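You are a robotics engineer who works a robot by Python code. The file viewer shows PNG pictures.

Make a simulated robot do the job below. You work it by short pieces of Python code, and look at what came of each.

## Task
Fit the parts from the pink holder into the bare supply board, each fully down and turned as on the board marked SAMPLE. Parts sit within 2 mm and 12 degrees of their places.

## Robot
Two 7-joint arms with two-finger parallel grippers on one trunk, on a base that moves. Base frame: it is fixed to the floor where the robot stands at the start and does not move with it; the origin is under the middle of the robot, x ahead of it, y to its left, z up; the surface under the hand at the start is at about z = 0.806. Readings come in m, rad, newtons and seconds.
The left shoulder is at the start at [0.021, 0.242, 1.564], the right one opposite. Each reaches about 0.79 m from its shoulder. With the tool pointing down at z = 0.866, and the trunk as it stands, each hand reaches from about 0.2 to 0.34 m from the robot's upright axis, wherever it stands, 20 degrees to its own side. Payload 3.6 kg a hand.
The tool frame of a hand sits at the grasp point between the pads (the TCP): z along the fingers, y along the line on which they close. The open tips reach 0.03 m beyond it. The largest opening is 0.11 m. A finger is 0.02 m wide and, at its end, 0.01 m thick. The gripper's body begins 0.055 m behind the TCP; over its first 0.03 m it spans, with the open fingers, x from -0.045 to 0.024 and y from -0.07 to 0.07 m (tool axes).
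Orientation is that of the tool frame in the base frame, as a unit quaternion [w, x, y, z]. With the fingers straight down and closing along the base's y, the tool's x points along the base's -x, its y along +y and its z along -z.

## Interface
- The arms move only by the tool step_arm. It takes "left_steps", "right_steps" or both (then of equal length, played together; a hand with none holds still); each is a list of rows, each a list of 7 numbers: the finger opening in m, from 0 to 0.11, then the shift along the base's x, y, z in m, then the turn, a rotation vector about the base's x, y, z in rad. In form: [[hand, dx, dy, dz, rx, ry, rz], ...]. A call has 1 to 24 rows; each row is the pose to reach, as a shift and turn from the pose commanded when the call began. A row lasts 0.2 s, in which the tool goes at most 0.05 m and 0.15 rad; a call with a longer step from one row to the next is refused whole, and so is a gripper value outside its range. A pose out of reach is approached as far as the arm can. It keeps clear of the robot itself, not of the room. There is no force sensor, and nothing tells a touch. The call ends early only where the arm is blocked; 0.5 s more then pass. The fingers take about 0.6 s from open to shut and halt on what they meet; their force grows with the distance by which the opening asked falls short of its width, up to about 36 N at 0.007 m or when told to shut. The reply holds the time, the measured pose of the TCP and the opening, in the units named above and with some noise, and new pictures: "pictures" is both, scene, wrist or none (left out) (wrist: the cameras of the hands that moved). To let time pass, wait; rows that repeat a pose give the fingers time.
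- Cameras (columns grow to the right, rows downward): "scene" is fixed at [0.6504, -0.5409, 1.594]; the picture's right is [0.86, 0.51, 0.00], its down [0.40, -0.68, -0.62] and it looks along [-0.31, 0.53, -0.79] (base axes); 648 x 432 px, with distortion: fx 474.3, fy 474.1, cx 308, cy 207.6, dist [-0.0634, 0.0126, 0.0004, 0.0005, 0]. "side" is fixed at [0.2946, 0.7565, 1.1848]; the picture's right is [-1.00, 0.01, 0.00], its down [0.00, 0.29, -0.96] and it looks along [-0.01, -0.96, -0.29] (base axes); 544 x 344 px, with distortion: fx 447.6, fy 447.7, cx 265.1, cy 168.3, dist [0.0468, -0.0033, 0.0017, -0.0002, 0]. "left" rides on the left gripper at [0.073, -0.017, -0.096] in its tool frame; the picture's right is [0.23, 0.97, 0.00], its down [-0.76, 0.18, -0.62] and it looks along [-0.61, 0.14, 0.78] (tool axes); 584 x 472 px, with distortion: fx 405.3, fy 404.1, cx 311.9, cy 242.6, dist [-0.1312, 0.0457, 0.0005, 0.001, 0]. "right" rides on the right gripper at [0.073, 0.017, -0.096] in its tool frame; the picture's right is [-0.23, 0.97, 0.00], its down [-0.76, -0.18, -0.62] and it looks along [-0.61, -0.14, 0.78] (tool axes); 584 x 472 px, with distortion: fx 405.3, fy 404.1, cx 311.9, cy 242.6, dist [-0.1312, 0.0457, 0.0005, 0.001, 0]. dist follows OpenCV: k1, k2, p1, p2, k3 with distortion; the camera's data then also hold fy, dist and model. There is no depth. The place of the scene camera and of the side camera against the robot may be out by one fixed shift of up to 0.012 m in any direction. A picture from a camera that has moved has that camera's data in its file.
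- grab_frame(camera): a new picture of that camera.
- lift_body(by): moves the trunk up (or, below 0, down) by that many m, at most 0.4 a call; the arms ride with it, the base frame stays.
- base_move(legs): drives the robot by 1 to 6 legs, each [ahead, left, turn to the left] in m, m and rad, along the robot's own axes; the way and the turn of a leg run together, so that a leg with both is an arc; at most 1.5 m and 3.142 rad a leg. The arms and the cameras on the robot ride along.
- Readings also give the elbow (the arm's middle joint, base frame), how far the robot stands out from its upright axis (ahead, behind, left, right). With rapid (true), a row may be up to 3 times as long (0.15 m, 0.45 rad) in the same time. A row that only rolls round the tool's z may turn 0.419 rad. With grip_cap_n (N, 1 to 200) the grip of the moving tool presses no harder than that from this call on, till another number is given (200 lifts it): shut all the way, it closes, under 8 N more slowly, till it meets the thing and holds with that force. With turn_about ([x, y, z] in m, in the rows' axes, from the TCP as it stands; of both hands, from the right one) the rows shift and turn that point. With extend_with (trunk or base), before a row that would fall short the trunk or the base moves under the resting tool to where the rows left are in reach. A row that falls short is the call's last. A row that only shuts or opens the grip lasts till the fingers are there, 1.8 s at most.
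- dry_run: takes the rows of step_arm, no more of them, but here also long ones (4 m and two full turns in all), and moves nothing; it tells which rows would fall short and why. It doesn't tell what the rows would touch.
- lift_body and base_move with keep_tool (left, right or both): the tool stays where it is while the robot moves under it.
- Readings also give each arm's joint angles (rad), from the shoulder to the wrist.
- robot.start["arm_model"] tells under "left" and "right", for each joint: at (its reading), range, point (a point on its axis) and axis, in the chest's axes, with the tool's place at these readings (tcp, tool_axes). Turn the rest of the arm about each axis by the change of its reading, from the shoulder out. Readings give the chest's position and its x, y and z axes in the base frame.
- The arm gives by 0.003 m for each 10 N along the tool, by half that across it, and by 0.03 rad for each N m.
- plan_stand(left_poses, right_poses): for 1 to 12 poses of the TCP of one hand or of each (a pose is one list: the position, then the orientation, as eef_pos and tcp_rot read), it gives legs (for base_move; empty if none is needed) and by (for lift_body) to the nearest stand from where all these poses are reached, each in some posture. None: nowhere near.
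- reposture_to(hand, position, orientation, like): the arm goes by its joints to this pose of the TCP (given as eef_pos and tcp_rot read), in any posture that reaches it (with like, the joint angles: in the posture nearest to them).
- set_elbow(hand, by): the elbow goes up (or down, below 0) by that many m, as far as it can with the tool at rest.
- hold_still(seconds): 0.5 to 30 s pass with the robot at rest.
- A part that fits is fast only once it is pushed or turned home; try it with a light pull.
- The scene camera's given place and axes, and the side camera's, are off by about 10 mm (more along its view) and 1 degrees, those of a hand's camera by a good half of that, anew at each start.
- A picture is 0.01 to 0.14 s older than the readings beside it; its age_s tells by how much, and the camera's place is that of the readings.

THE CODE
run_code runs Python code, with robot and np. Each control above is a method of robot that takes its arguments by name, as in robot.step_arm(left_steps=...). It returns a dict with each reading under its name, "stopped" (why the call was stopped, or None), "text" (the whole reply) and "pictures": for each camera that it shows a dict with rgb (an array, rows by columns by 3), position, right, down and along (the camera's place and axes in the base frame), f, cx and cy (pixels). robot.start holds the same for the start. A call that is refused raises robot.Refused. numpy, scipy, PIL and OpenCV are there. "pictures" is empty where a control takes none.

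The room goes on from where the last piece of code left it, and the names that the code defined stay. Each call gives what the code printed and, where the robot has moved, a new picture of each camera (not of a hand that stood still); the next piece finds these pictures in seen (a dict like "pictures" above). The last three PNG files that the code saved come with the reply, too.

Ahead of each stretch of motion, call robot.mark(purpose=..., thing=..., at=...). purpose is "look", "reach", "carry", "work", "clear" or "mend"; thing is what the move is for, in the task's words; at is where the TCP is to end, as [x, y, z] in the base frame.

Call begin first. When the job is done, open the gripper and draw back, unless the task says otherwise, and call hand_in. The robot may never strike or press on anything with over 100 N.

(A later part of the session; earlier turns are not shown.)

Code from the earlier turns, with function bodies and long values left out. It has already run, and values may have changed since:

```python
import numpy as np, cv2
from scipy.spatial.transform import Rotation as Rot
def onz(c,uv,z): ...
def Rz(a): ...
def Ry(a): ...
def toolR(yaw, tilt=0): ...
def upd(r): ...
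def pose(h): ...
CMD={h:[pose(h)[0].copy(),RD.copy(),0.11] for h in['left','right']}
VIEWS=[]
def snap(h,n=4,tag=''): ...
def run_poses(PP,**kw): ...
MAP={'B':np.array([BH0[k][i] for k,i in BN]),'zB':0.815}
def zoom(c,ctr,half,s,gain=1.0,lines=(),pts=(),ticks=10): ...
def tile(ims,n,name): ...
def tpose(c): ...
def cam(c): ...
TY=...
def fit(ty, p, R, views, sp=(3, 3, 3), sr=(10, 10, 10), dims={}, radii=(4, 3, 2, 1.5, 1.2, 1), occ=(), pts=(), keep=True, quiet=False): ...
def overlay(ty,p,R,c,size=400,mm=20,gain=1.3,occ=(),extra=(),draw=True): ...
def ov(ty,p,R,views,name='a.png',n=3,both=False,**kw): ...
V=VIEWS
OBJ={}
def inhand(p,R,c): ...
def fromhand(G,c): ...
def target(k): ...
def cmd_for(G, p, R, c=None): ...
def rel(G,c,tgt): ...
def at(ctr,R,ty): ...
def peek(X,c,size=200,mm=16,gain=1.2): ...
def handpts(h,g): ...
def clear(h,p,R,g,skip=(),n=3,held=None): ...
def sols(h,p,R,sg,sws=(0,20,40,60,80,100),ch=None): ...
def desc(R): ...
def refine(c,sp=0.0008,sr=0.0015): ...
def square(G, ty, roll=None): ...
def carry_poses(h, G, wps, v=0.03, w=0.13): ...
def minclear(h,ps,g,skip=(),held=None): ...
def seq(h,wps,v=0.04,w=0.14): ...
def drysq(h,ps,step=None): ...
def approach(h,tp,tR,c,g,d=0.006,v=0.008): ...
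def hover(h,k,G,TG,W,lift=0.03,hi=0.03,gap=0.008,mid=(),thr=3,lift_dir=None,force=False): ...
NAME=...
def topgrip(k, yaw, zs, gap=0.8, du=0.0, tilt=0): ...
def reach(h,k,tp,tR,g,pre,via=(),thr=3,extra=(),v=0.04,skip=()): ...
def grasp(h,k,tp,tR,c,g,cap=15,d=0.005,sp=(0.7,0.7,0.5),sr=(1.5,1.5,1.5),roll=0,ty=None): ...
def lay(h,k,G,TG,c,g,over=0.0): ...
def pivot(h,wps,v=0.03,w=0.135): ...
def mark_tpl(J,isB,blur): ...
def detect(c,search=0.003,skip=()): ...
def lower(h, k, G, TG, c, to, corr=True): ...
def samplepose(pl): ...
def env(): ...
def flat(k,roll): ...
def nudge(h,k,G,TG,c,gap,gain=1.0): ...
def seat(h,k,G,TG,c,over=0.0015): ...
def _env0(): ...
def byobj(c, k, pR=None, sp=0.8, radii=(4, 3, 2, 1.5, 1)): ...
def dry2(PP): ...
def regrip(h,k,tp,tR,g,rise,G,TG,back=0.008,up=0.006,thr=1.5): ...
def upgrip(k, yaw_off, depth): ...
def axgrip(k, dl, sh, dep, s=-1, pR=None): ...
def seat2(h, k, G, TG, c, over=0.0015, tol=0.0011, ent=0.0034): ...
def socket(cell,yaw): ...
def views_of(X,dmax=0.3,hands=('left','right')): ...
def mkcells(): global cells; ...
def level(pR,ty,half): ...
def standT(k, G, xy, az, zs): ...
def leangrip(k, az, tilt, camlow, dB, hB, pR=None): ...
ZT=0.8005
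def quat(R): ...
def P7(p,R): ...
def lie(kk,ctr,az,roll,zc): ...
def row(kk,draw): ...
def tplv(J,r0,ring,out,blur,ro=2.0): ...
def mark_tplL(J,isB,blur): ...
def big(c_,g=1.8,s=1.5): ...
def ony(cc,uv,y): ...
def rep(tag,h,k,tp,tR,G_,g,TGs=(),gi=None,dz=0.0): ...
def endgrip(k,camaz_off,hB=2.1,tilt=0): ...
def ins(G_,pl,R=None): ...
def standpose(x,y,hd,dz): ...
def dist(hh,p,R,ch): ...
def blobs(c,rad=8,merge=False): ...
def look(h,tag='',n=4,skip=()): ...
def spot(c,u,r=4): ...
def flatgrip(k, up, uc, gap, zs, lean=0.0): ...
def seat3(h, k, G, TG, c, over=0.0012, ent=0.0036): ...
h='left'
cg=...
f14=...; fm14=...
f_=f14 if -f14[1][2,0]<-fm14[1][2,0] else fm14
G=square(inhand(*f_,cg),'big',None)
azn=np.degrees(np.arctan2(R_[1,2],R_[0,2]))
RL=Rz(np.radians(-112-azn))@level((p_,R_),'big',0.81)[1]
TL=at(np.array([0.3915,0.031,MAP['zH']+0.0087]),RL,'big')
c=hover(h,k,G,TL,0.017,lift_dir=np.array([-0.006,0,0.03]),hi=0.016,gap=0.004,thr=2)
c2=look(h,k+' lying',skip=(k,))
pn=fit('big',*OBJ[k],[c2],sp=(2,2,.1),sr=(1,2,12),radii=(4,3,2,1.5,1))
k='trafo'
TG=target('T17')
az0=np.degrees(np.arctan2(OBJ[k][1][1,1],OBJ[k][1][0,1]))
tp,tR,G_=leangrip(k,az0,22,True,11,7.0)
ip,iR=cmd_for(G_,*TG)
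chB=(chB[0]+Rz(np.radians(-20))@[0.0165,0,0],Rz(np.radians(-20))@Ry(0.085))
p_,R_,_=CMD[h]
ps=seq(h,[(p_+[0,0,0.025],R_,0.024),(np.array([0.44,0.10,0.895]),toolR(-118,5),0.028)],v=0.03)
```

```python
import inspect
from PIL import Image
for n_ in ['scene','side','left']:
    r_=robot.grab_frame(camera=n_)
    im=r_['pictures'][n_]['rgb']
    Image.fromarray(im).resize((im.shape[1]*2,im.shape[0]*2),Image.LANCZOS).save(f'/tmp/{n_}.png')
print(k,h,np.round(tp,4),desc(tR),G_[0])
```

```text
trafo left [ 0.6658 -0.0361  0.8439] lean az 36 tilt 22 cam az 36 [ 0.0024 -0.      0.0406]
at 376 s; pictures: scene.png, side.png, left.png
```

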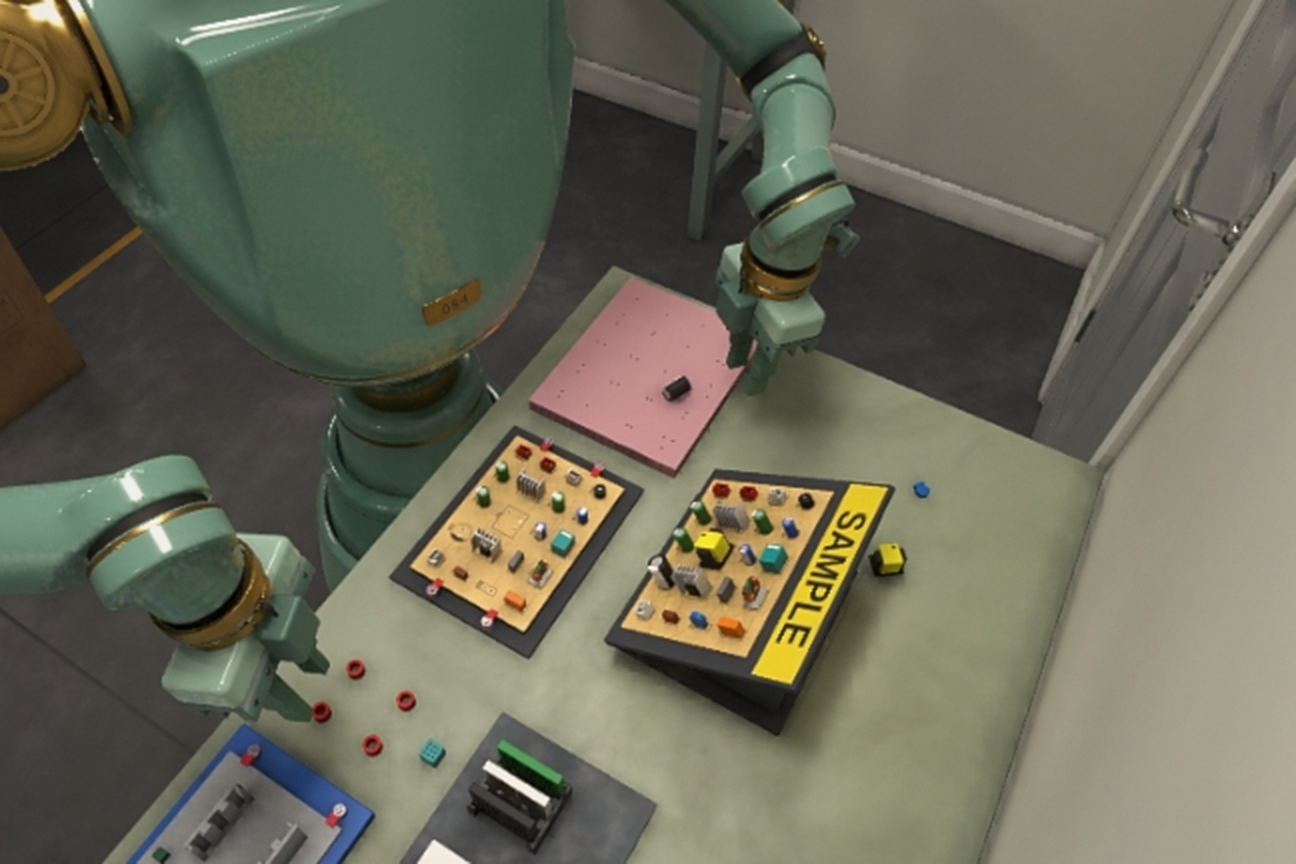

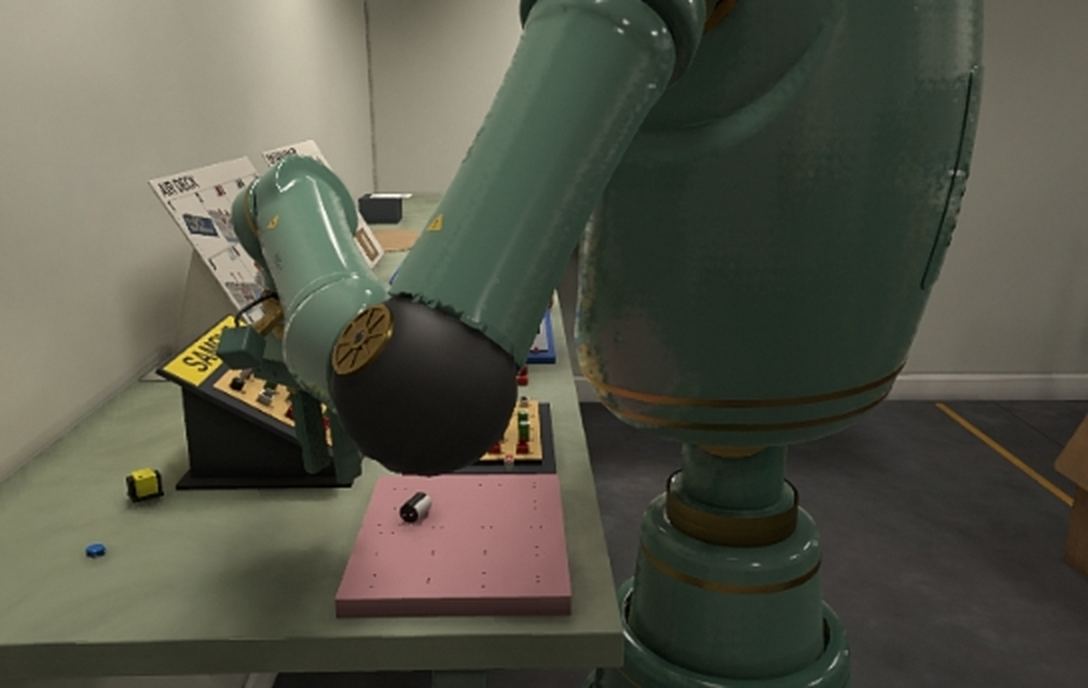

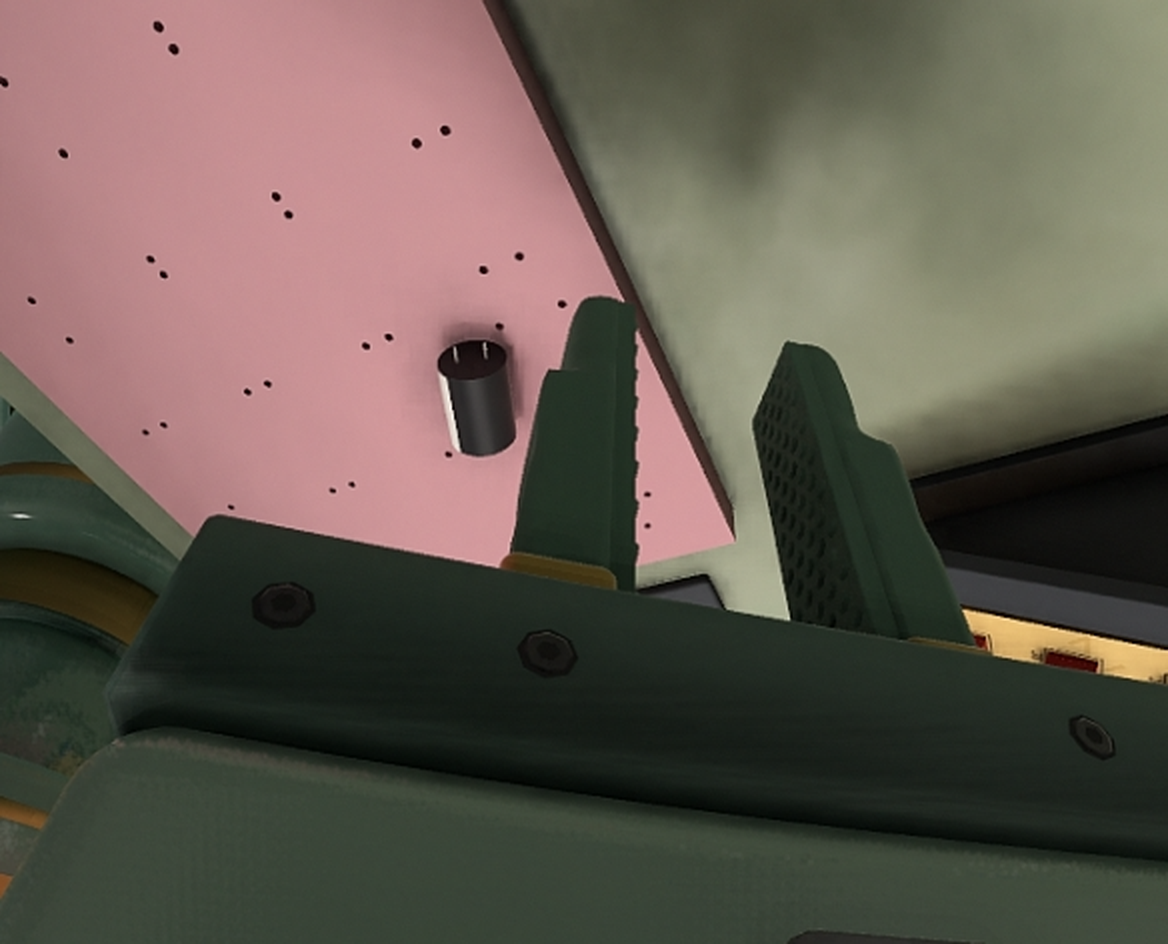

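```python
print(TY['trafo']['d'])
z=tR[:,2]
for name,via,pre in [('a',[([0.60,0.065,0.905],None,0.03),([0.68,0.02,0.895],tR,0.032)],tp-0.035*z),
                     ('b',[([0.62,0.06,0.90],None,0.03),([0.685,0.01,0.885],tR,0.032)],tp-0.03*z+[0.003,0.005,0])]:
    ps=seq(h,via+[(pre,tR,0.032),(tp,tR,0.032)],0.04);print(name,len(ps),minclear(h,ps,None,()))
    print([clear(h,p,R,g,(),1)[0] for p,R,g in ps])
drysq(h,ps)
```

```text
{'X': np.float64(21.570976269373112), 'Y': np.float64(27.672005870266148), 'B': 3, 'H': np.float64(21.80472312008545), 'x': np.float64(19.744912456788867), 'y': np.float64(17.644256699364178), 'cx': np.float64(11.424997969402746), 'cy': np.float64(27.369865407222452), 'ch': np.float64(20.07243889058944)}
a 11 [(6.1, 'f:trafo', '11/11'), (11.8, 'f:table', '11/11'), (12.3, 'b:stand', '11/11'), (26.9, 'f:standbase', '11/11')]
[(61.2, 'f:holder'), (68.8, 'f:table'), (64.6, 'b:stand'), (66.7, 'b:stand'), (63.1, 'b:stand'), (61.6, 'b:stand'), (60.4, 'b:stand'), (62.9, 'f:table'), (48.5, 'b:stand'), (22.9, 'f:trafo'), (6.1, 'f:trafo')]
b 11 [(6.1, 'f:trafo', '11/11'), (11.8, 'f:table', '11/11'), (12.3, 'b:stand', '11/11'), (26.9, 'f:standbase', '11/11')]
[(58.4, 'f:holder'), (65.8, 'f:table'), (60.8, 'b:stand'), (56.3, 'b:stand'), (67.3, 'b:stand'), (59.4, 'b:stand'), (53.7, 'b:stand'), (54.3, 'b:stand'), (52.9, 'f:table'), (19.5, 'f:trafo'), (6.1, 'f:trafo')]
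dry: every row is in reach
at 376 s; pictures: scene, side
```

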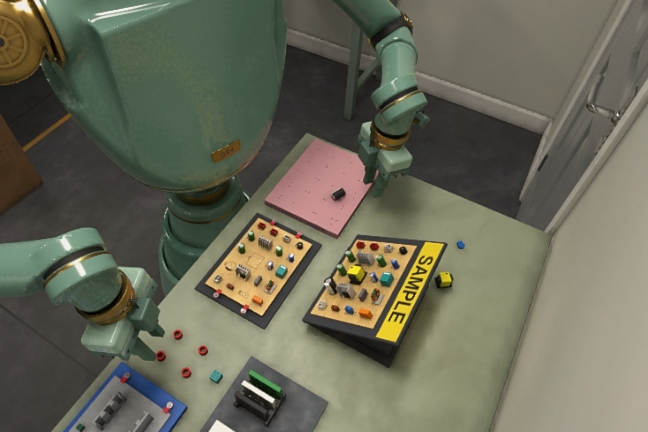

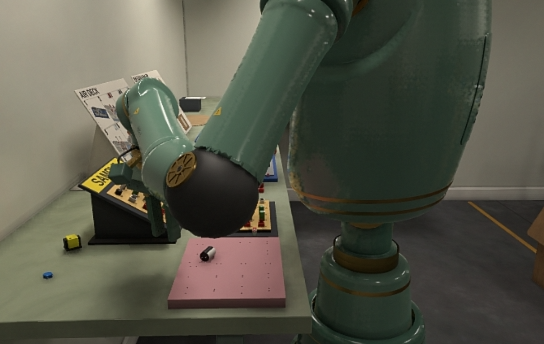

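```python
am=robot.start['arm_model']['left']
print(am.keys() if isinstance(am,dict) else am)
pre=tp-0.03*z+[0.0,0.003,0]
for p_ in [tp,pre,np.array([0.68,0.02,0.895])]:
    F,B=handpts(h,0.032);Bw=B@tR.T+p_;print(np.round(p_,3),'body max x %.3f'%Bw[:,0].max(),'B z range',B[:,2].min())
```

```text
dict_keys(['at', 'range', 'point', 'axis', 'slides', 'tcp', 'tool_axes'])
[ 0.666 -0.036  0.844] body max x 0.783 B z range -0.22999999999999998
[ 0.675 -0.027  0.872] body max x 0.792 B z range -0.22999999999999998
[0.68  0.02  0.895] body max x 0.797 B z range -0.22999999999999998
at 376 s; pictures: none, as the robot has not moved
```

```python
print(np.round(np.array(am['point']),4),np.round(am['tcp'],4))
print([ (i,v.get('hand'),v.get('tag')) for i,v in enumerate(VIEWS) if v.get('hand') in('scene','side')])
F,B=handpts(h,0.032)
for z0 in np.arange(-0.23,-0.05,0.02):
    m=(B[:,2]>=z0-1e-6)&(B[:,2]<z0+0.02);print(round(z0,2),np.round(B[m].min(0),3)[:2],np.round(B[m].max(0),3)[:2], 'max x %.3f'%((B[m]@tR.T+pre)[:,0].max()))
```

```text
[[ 0.0195  0.1738  0.0002]
 [ 0.0195  0.2418  0.0002]
 [ 0.0389  0.233  -0.0909]
 [ 0.1117  0.2054 -0.297 ]
 [ 0.2051  0.1806 -0.3002]
 [ 0.388   0.1346 -0.2474]
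 [ 0.3881  0.1347 -0.3024]] [ 0.3884  0.1347 -0.4374]
[(0, 'scene', 'start'), (1, 'side', 'start'), (17, 'scene', ''), (18, 'side', ''), (30, 'side', ''), (31, 'scene', ''), (41, 'side', ''), (42, 'scene', ''), (170, 'side', 'side')]
-0.23 [-0.05 -0.05] [0.05 0.05] max x 0.792
-0.21 [-0.05 -0.05] [0.05 0.05] max x 0.785
-0.19 [-0.05 -0.05] [0.05 0.05] max x 0.778
-0.17 [-0.05 -0.05] [0.05 0.05] max x 0.772
-0.15 [-0.05 -0.05] [0.086 0.05 ] max x 0.768
-0.13 [-0.038 -0.052] [0.104 0.038] max x 0.774
-0.11 [-0.045 -0.07 ] [0.097 0.07 ] max x 0.767
-0.09 [-0.045 -0.07 ] [0.024 0.07 ] max x 0.761
-0.07 [-0.045 -0.07 ] [0.024 0.07 ] max x 0.754
at 376 s; pictures: none, as the robot has not moved
```

```python
for i,uvs in [(42,[(550,233.5),(492.5,431),(520,335)]),(170,[(0,237),(60,190),(97,160)])]:
    c_=cam(VIEWS[i]);print(i,[np.round(onz(c_,np.array(uv,float),ZT),3) for uv in uvs])
```

```text
42 [array([[0.811, 0.185, 0.801]]), array([[ 0.821, -0.252,  0.801]]), array([[ 0.815, -0.07 ,  0.801]])]
170 [array([[ 0.825, -0.109,  0.801]]), array([[ 0.834, -0.41 ,  0.801]]), array([[ 0.847, -0.731,  0.801]])]
at 376 s; pictures: none, as the robot has not moved
```

```python
pre=tp-0.026*z+[0.0,0.001,0.0]
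c=reach(h,k,tp,tR,0.032,pre,via=[([0.61,0.045,0.895],None,0.03),([0.668,-0.002,0.880],tR,0.032)],thr=8)
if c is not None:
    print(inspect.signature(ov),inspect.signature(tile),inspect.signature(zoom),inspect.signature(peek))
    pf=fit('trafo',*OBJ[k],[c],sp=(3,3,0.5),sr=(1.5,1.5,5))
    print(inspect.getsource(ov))
```

```text
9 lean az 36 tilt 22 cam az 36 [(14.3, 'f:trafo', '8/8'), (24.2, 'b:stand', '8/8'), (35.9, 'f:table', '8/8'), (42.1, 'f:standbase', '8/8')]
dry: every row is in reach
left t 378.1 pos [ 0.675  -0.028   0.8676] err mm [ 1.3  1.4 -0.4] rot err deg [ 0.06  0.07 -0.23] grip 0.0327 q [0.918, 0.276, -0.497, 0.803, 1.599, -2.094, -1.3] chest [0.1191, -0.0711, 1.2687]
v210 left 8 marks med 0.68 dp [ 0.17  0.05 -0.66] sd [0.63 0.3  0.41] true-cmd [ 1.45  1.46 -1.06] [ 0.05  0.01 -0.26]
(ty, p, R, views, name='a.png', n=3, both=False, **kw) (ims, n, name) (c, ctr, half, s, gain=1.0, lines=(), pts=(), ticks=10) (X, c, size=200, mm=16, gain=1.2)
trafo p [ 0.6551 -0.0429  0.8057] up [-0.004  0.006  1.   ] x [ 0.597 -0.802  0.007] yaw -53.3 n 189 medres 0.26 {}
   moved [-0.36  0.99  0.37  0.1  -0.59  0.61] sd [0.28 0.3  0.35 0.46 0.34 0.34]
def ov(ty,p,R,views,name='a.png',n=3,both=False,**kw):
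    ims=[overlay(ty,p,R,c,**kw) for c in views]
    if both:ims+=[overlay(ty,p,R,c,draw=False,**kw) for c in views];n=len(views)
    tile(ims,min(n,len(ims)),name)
at 378 s; pictures: scene, left, side
```

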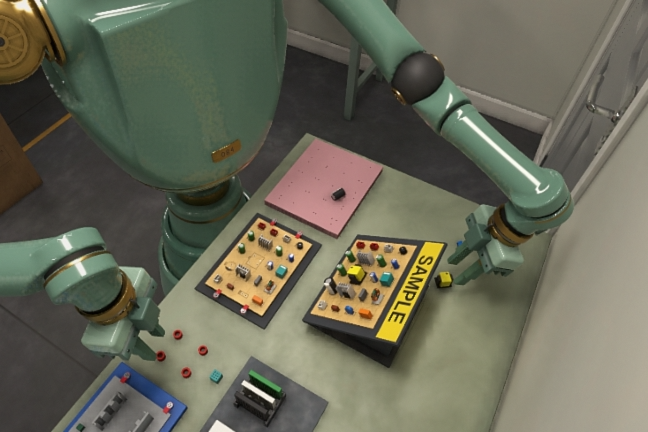

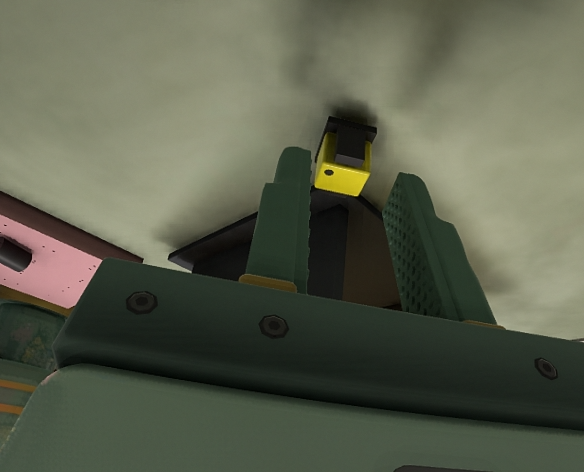

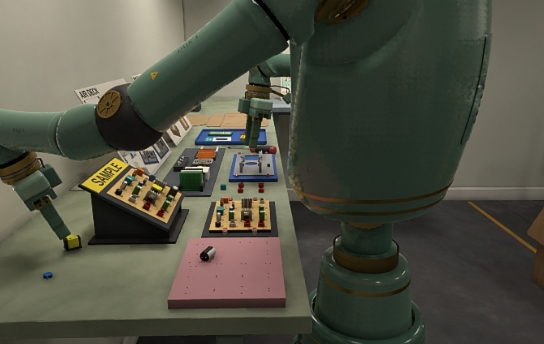

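```python
ov('trafo',*pf,[c],both=True)
print(TG[0],np.round(TG[1],2)); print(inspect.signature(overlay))
```

```text
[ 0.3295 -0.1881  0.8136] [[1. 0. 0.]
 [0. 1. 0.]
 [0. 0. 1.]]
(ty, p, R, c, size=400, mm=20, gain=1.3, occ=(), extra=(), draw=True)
at 378 s; pictures: a.png
```

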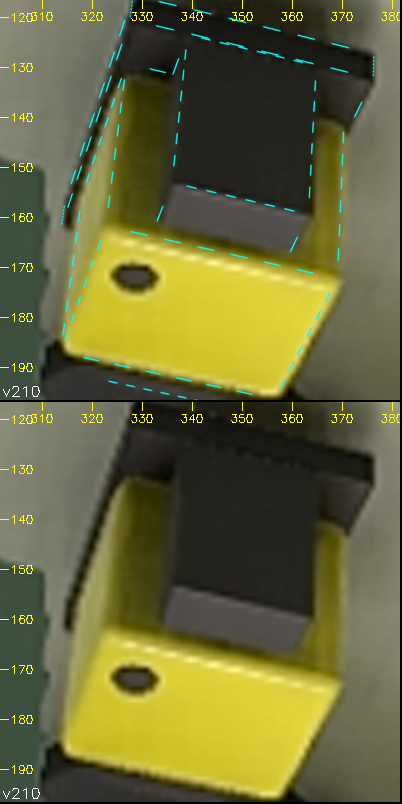

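```python
d_old=dict(TY['trafo']['d'])
vs=views_of('trafo') if 'k' in inspect.signature(views_of).parameters else None
print([v['i'] for v in vs] if vs else None)
```

```text
None
at 378 s; pictures: none, as the robot has not moved
```

```python
print(views_of(OBJ[k][0]+[0,0,0.01],0.45))
pf2=fit('trafo',*pf,[c],sp=(2,2,0.5),sr=(1,1,3),dims={'x':1.5,'y':1.5,'cx':1.5,'X':1,'ch':1,'H':0.7,'cy':0.7},radii=(3,3,2,1.5,1.2,1),keep=True)
ov('trafo',*pf2,[c],size=600,gain=2.0)
```

```text
[(63, 0.33, 0), (119, 0.35, 10), (124, 0.34, 5), (125, 0.33, 5), (137, 0.44, 29), (138, 0.44, 27), (140, 0.45, 25), (141, 0.44, 22), (179, 0.2, 10), (180, 0.18, 6), (188, 0.23, 3), (201, 0.41, 4), (202, 0.41, 4), (203, 0.41, 4), (204, 0.41, 4), (210, 0.18, 8)]
trafo p [ 0.6553 -0.0428  0.8056] up [-0.023 -0.013  1.   ] x [ 0.601 -0.799  0.004] yaw -53.0 n 187 medres 0.17 {'x': 20.22, 'y': 17.19, 'cx': 12.55, 'X': 21.7, 'ch': 18.98, 'H': 22.01, 'cy': 26.16}
   moved [-0.03 -0.12 -0.14  1.48  0.2   0.3 ] sd [0.33 0.38 0.47 0.71 0.34 0.31 0.16 0.4  0.29 0.18 0.25 0.24 0.44]
at 378 s; pictures: a.png
```

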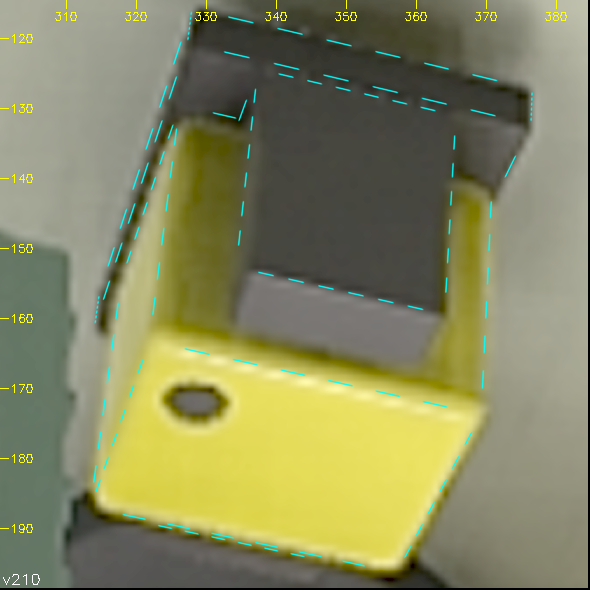

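```python
ov('trafo',*pf2,[V[179],V[180],V[188],c],size=400,gain=1.8,n=4)
pf3=fit('trafo',*pf2,[c,V[179],V[180]],sp=(2,2,0.5),sr=(0.7,0.7,3),dims={'x':1,'y':1,'cx':1,'X':1,'Y':1,'ch':1,'H':0.7,'cy':1},radii=(2,1.5,1.2,1),keep=False)
```

```text
trafo p [ 0.6557 -0.0422  0.8062] up [-0.015 -0.009  1.   ] x [ 0.596 -0.803  0.002] yaw -53.4 n 567 medres 0.25 {'x': 20.13, 'y': 17.49, 'cx': 12.6, 'X': 21.57, 'Y': 27.07, 'ch': 18.84, 'H': 21.87, 'cy': 25.51}
   moved [ 0.54  0.58  0.62 -0.49  0.1  -0.39] sd [0.05 0.1  0.14 0.33 0.28 0.25 0.12 0.15 0.22 0.13 0.2  0.15 0.15 0.18]
at 378 s; pictures: a.png
```

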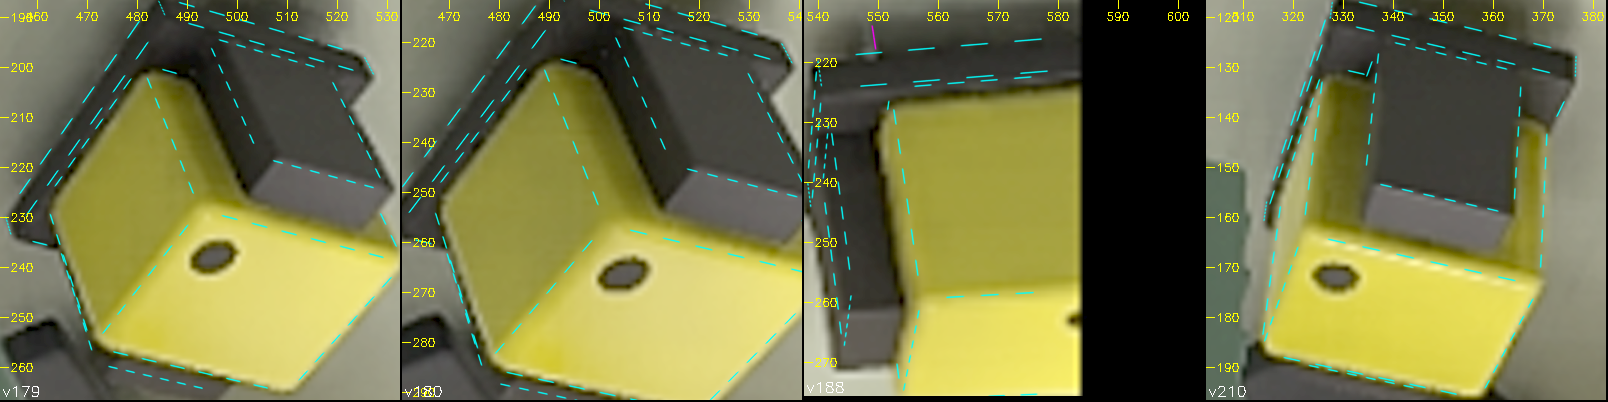

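```python
TY['trafo']['d'].update(x=20.2,y=17.5,cx=12.6,X=21.6,Y=27.0,ch=18.9,H=21.9,cy=25.6)
pf=fit('trafo',*pf2,[c],sp=(2,2,0.4),sr=(0.5,0.5,3))
OBJ[k]=level(pf,'trafo',0.8053) if False else (pf[0],Rz(np.arctan2(pf[1][1,0],pf[1][0,0])))
yaw=np.degrees(np.arctan2(pf[1][1,0],pf[1][0,0]))
tp,tR,G_=leangrip(k,yaw+90,22,True,11,7.0)
rep('trafo',h,k,tp,tR,G_,0.032,[TG],0.025)
robot.mark(purpose='reach',thing=NAME[k],at=[float(x) for x in tp])
cg,G,G0=grasp(h,k,tp,tR,c,0.032,cap=20,d=0.008)
ov('trafo',*fromhand(G,cg),[cg],size=600,gain=1.8)
```

```text
trafo p [ 0.6555 -0.0425  0.8058] up [-0.024 -0.015  1.   ] x [ 0.6   -0.8    0.002] yaw -53.2 n 187 medres 0.19 {}
   moved [ 0.25  0.25  0.26  0.14  0.09 -0.12] sd [0.24 0.26 0.29 0.33 0.28 0.3 ]
trafo lean az 37 tilt 22 cam az 37 [(12.3, 'f:table'), (12.8, 'b:stand')]
        -> lean az 90 tilt 22 cam az 90 [(5.3, 'f:green2'), (5.9, 'f:blue2'), (7.0, 'f:board')]
left t 379.7 pos [ 0.664  -0.0359  0.8449] err mm [-0.4  0.3 -0.6] rot err deg [ 0.28  0.07 -0.47] grip 0.0327 q [0.88, 0.26, -0.506, 0.799, 1.55, -2.019, -1.323] chest [0.1191, -0.0716, 1.2687]
left t 380.9 pos [ 0.6639 -0.0359  0.8449] err mm [-0.5  0.3 -0.6] rot err deg [-0.15 -0.15  0.14] grip 0.02 q [0.873, 0.264, -0.503, 0.812, 1.552, -2.014, -1.318] chest [0.1191, -0.0716, 1.2687]
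v211 left 4 marks med 0.49 dp [0.04 0.17 0.01] sd [0.73 0.36 0.41] true-cmd [-0.5   0.46 -0.55] [-0.13 -0.17  0.14]
trafo p [ 0.6551 -0.0422  0.8059] up [-0.021 -0.013  1.   ] x [ 0.603 -0.798  0.002] yaw -52.9 n 118 medres 0.19 {}
   moved [-0.58 -0.02  0.09  1.41  0.14 -0.19] sd [0.22 0.32 0.29 0.5  0.53 0.68]
tool off [-2.2  -0.37  0.33] G [ 4.38  0.   40.27] G0 [ 4.6   0.   40.28]
at 381 s; pictures: scene, left, side, a.png
```

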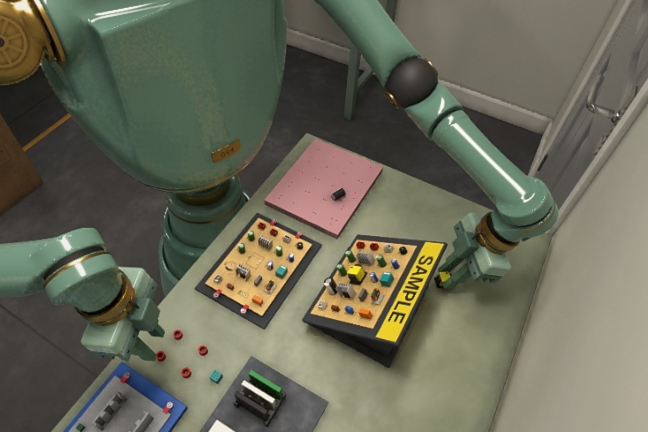

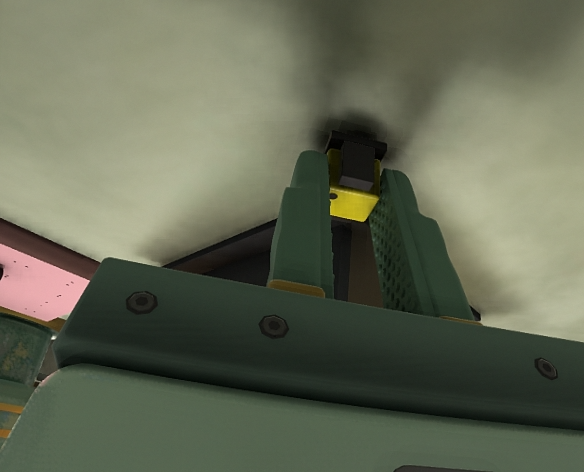

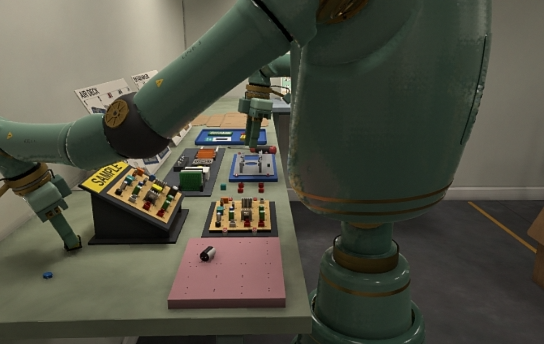

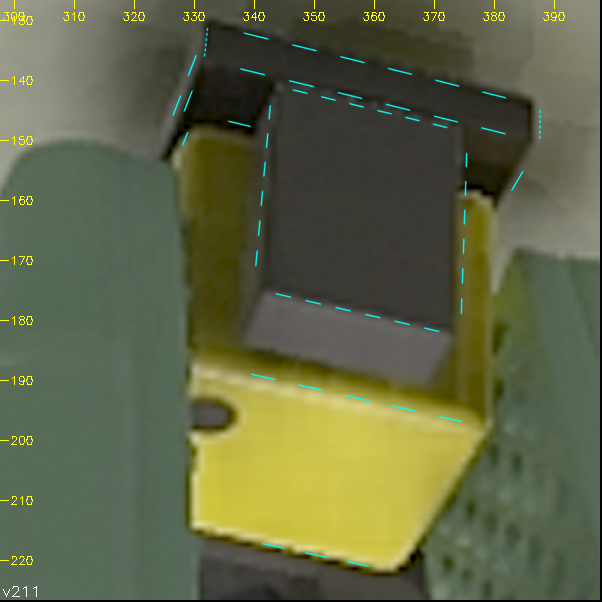

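```python
T=TY['trafo'];print({kk:v for kk,v in T.items() if kk not in('f','d')})
pu=fit('trafo',*fromhand(G0,cg),[cg],sp=(1.5,1.5,0.3),sr=(0.1,0.1,1.5),radii=(3,2,1.5,1))
ov('trafo',*pu,[cg,c],size=700,gain=3.0,mm=26)
```

```text
{'leads': [(-8, 9), (-8, -9), (8, 5), (8, -5)]}
trafo p [ 0.6545 -0.0428  0.8059] up [-0.003  0.003  1.   ] x [ 0.598 -0.801  0.005] yaw -53.3 n 109 medres 0.15 {}
   moved [-0.92 -0.4   0.08  0.02 -0.   -0.5 ] sd [0.2  0.29 0.26 0.1  0.1  0.55]
at 381 s; pictures: a.png
```

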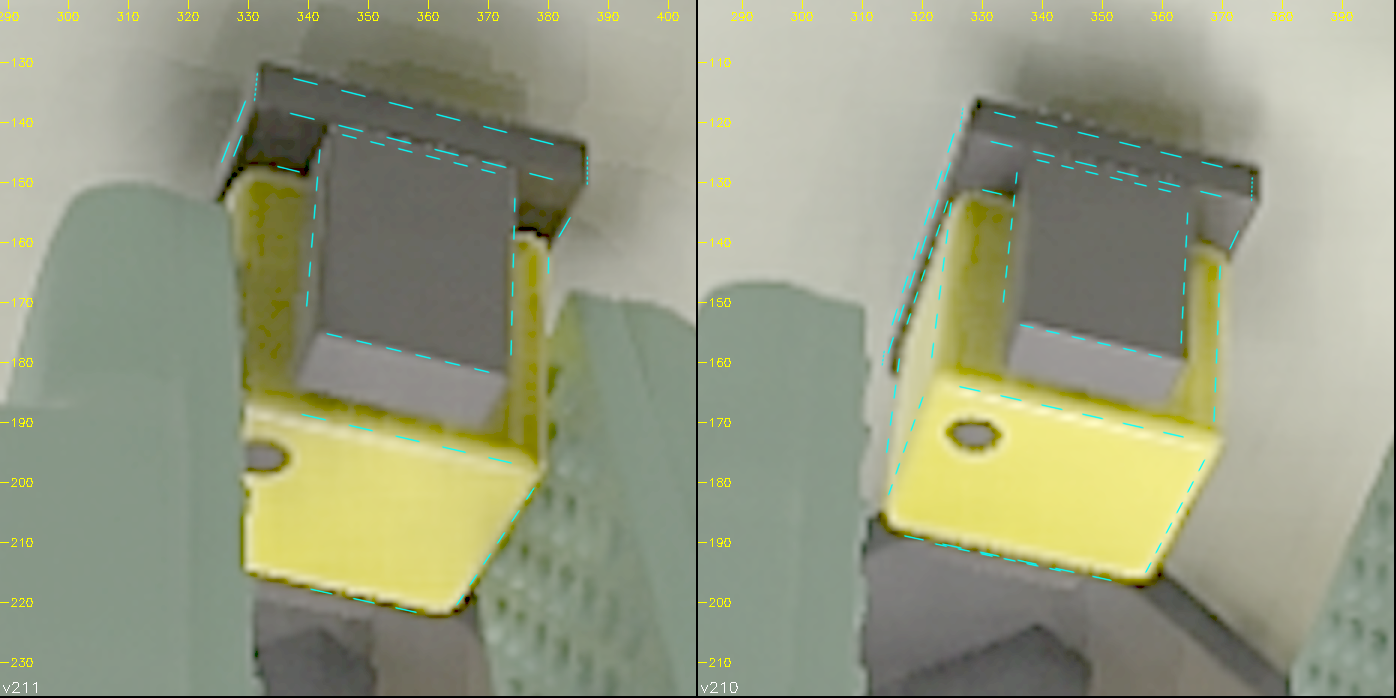

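```python
p0_,R0_=fromhand(G0,cg);p0_[2]=0.8054;R0_=Rz(np.arctan2(R0_[1,0],R0_[0,0]))
pu=fit('trafo',p0_,R0_,[cg],sp=(2,2,0.05),sr=(0.1,0.1,1.5),radii=(3,2,1.5,1))
Graw=inhand(*pu,cg);print('raw G',np.round(Graw[0]*1e3,2));G=square(Graw,'trafo',0)
ip,iR=cmd_for(G,*TG);p0,R0,_=CMD[h]
Rm=Rot.from_rotvec(Rot.from_matrix(iR@R0.T).as_rotvec()*0.35).as_matrix()@R0
Rm2=Rot.from_rotvec(Rot.from_matrix(iR@R0.T).as_rotvec()*0.8).as_matrix()@R0
mid=[(np.array([0.625,0.035,0.905]),Rm,None),(np.array([0.44,-0.03,0.925]),Rm2,None)]
wps=[(p0+[0.006,0.018,0.03],R0,None)]+mid+[(ip+[0,0,0.042],iR,None),(ip+[0,0,0.008],iR,None)]
ps=carry_poses(h,G,wps,v=0.035,w=0.135);print(len(ps),minclear(h,ps,0.02,held=(k,G)))
print([clear(h,p,R,0.02,(),1,held=(k,G))[0] for p,R,g in ps]);drysq(h,ps+[(ip,iR,0)])
sols(h,ip,iR,-1)
```

```text
trafo p [ 0.6543 -0.0433  0.8054] up [-0. -0.  1.] x [ 0.607 -0.795  0.   ] yaw -52.6 n 101 medres 0.23 {}
   moved [-1.13 -0.9   0.    0.02 -0.    0.11] sd [0.14 0.2  0.05 0.1  0.1  0.88]
raw G [ 3.42  0.03 41.22]
18 [(7.8, 'f:green2', '18/18'), (8.0, 'part:board', '18/18'), (9.1, 'f:blue2', '18/18'), (15.9, 'f:board', '18/18')]
[(17.6, 'b:stand'), (31.0, 'b:stand'), (37.4, 'b:stand'), (49.4, 'b:stand'), (62.8, 'f:stand'), (47.0, 'f:stand'), (34.2, 'part:stand'), (23.5, 'part:stand'), (24.3, 'part:stand'), (37.4, 'part:stand'), (48.9, 'part:stand'), (53.4, 'f:stand'), (59.3, 'part:clamps'), (44.6, 'part:wconn1'), (31.3, 'part:hs2'), (23.1, 'part:hs2'), (25.3, 'part:hs1'), (7.8, 'f:green2')]
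dry: every row is in reach
   sw 0 [-0.03  0.03 -0.77  2.04  0.74 -1.94  0.18] m 0.43 elbow [0.2  0.14 0.95]
   sw 20 [ 0.19  0.21 -0.99  2.04  0.86 -1.85  0.44] m 0.47 elbow [0.28 0.17 0.96]
   sw 40 [ 0.46  0.34 -1.27  2.04  0.94 -1.71  0.67] m 0.47 elbow [0.36 0.18 0.99]
   sw 60 [ 0.76  0.38 -1.57  2.04  0.97 -1.53  0.87] m 0.47 elbow [0.43 0.17 1.03]
   sw 80 [ 1.06  0.33 -1.88  2.04  0.96 -1.32  1.07] m 0.47 elbow [0.48 0.14 1.09]
   sw 100 [ 1.33  0.21 -2.15  2.04  0.91 -1.11  1.3 ] m 0.41 elbow [0.51 0.09 1.15]
at 381 s; pictures: scene, side
```

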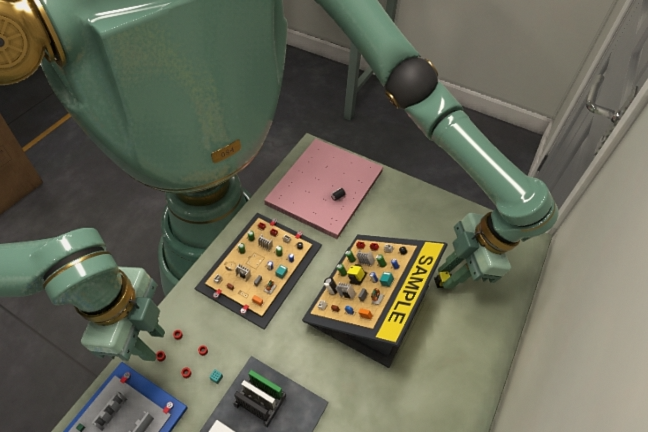

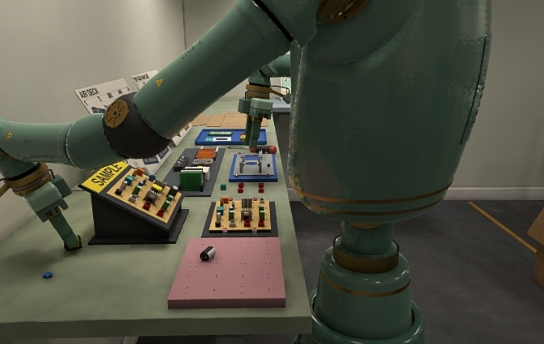

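```python
robot.mark(purpose='carry',thing=NAME[k],at=[float(x) for x in ip]);run_poses({h:ps})
c=look(h,k+' hover',skip=(k,));e=rel(G,c,TG)
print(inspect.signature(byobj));print(list(c['obs']))
sc=snap('scene',8,'trafo hover');sd=snap('side',8,'trafo hover')
ov('trafo',*fromhand(G,c),[c,sc,sd],size=600,gain=1.5,mm=34)
```

```text
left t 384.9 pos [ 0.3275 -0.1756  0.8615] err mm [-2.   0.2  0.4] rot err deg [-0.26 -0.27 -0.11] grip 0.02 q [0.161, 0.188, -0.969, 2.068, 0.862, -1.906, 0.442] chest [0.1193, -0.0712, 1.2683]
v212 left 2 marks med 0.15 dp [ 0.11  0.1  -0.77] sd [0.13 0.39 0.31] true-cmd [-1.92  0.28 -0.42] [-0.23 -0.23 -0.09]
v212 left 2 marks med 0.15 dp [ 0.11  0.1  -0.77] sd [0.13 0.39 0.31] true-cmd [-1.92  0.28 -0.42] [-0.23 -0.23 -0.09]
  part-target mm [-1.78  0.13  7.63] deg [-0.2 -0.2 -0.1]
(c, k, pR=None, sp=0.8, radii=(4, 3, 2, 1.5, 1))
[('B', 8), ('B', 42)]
at 385 s; pictures: scene, left, side, a.png
```

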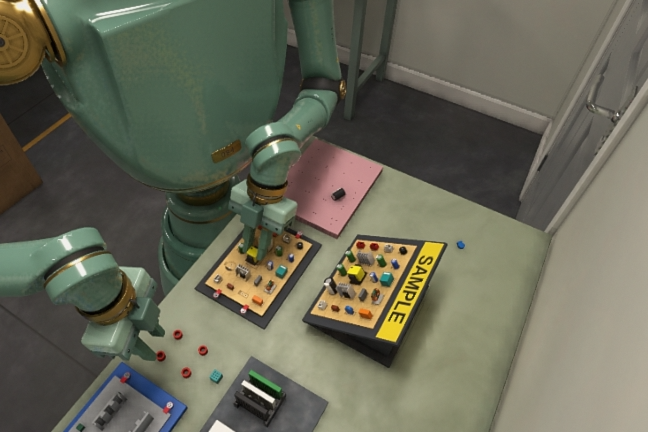

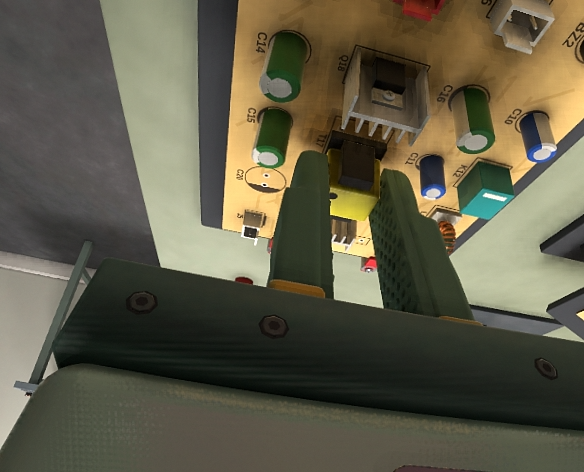

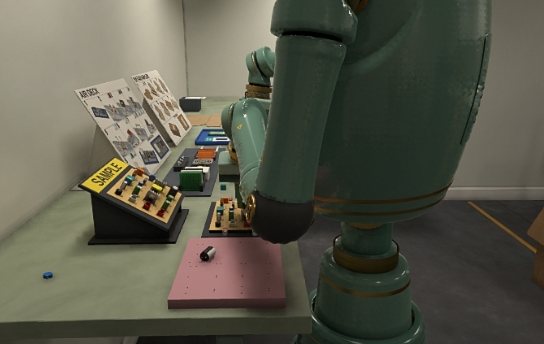

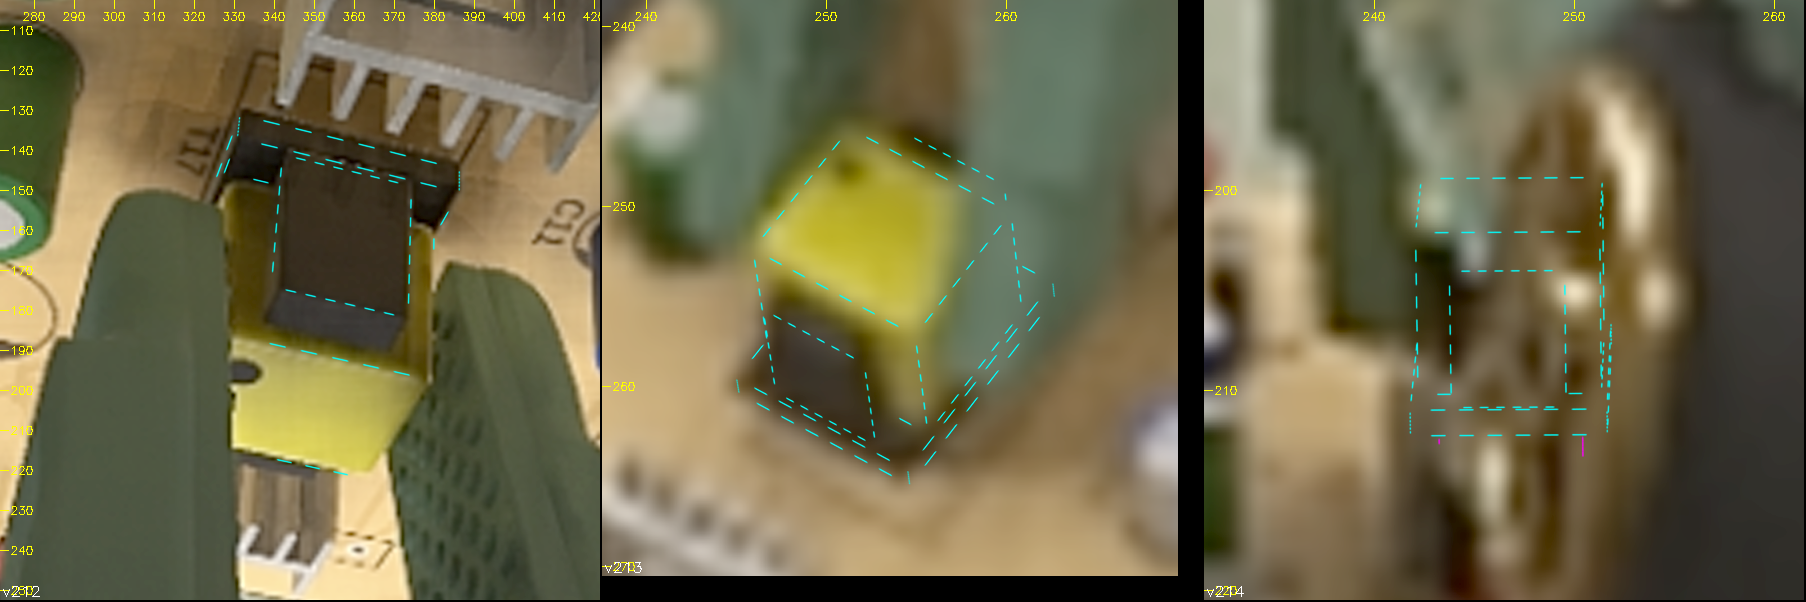

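```python
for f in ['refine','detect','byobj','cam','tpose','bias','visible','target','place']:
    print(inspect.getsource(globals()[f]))
print({kk:(v if np.ndim(v)==0 else np.shape(v)) for kk,v in MAP.items()})
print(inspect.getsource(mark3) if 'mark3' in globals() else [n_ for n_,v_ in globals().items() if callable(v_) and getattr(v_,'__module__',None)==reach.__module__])
```

```text
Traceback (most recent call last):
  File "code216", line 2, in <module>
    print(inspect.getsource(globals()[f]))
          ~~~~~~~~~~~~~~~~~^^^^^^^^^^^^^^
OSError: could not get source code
at 385 s; pictures: none, as the robot has not moved
```

```python
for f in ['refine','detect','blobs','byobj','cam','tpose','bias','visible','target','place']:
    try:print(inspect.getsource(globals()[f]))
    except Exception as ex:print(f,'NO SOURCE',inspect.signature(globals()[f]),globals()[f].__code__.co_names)
print({kk:(v if np.ndim(v)==0 else np.shape(v)) for kk,v in MAP.items()})
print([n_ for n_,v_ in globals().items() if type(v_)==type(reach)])
```

```text
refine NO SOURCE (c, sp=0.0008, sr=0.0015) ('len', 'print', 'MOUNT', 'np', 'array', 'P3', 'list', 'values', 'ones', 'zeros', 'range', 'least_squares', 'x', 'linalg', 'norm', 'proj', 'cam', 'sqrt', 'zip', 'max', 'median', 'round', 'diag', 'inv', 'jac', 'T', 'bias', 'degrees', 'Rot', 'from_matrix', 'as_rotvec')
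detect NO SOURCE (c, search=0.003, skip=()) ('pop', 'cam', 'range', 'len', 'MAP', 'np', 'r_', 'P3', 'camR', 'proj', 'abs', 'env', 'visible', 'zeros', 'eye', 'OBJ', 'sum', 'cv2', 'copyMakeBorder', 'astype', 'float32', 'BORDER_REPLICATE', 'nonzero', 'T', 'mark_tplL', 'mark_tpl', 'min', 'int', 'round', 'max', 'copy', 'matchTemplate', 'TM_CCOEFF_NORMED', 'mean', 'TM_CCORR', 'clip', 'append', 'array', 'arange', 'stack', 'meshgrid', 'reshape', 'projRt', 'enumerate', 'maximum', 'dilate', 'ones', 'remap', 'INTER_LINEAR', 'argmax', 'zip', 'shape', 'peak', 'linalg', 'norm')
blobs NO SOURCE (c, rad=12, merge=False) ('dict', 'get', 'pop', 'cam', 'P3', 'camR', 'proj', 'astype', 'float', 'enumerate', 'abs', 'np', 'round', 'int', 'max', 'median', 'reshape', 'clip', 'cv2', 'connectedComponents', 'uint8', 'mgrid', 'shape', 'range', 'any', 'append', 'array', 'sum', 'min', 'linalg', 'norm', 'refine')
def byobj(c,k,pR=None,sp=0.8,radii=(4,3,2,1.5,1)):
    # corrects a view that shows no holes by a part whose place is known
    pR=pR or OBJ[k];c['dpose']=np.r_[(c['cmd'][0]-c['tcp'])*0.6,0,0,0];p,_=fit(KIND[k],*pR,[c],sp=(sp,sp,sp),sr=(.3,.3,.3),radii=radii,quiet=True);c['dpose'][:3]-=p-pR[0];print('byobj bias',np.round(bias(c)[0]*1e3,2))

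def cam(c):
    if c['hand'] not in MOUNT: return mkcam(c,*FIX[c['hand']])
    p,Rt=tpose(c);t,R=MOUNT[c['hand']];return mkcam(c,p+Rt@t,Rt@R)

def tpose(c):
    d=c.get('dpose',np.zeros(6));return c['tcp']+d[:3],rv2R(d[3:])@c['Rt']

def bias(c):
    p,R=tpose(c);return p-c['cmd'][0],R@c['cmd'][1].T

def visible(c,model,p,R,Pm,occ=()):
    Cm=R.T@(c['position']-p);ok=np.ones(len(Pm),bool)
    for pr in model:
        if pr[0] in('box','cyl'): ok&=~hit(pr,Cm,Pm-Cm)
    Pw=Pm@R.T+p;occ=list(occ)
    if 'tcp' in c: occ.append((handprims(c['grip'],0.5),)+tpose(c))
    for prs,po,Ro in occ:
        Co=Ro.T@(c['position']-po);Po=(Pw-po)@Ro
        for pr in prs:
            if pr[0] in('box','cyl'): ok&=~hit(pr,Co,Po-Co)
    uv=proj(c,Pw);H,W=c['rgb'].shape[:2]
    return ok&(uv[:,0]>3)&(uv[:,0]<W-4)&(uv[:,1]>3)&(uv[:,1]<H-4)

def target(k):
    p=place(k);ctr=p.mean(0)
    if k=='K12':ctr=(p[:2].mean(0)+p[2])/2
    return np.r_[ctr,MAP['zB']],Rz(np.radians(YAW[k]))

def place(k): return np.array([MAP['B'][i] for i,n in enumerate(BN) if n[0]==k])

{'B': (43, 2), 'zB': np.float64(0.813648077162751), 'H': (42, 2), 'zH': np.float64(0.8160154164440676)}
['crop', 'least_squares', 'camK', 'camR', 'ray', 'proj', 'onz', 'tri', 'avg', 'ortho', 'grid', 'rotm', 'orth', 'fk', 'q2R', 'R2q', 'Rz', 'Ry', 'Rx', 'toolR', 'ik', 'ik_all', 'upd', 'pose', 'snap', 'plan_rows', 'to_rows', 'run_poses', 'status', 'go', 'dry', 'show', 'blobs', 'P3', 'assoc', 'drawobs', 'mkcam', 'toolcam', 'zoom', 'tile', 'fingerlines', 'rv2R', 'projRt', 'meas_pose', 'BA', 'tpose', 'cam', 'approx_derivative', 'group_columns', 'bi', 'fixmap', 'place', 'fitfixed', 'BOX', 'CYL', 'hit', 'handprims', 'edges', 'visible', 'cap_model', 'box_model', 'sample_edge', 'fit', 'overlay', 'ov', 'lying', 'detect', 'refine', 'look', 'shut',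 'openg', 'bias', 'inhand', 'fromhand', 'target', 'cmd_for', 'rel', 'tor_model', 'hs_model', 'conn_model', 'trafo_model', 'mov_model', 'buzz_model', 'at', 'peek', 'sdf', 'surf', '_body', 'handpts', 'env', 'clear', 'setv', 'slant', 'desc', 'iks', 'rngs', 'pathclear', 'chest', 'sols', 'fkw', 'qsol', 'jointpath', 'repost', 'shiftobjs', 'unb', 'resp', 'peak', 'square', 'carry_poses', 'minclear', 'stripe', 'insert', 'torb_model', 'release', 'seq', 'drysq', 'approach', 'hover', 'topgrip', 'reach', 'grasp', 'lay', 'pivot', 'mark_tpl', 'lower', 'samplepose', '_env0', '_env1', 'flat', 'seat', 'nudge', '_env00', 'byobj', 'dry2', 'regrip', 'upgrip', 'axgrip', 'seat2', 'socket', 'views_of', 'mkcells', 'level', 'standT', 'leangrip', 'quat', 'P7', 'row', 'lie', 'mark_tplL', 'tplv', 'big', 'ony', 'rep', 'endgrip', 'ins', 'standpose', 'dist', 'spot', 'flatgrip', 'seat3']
at 385 s; pictures: none, as the robot has not moved
```

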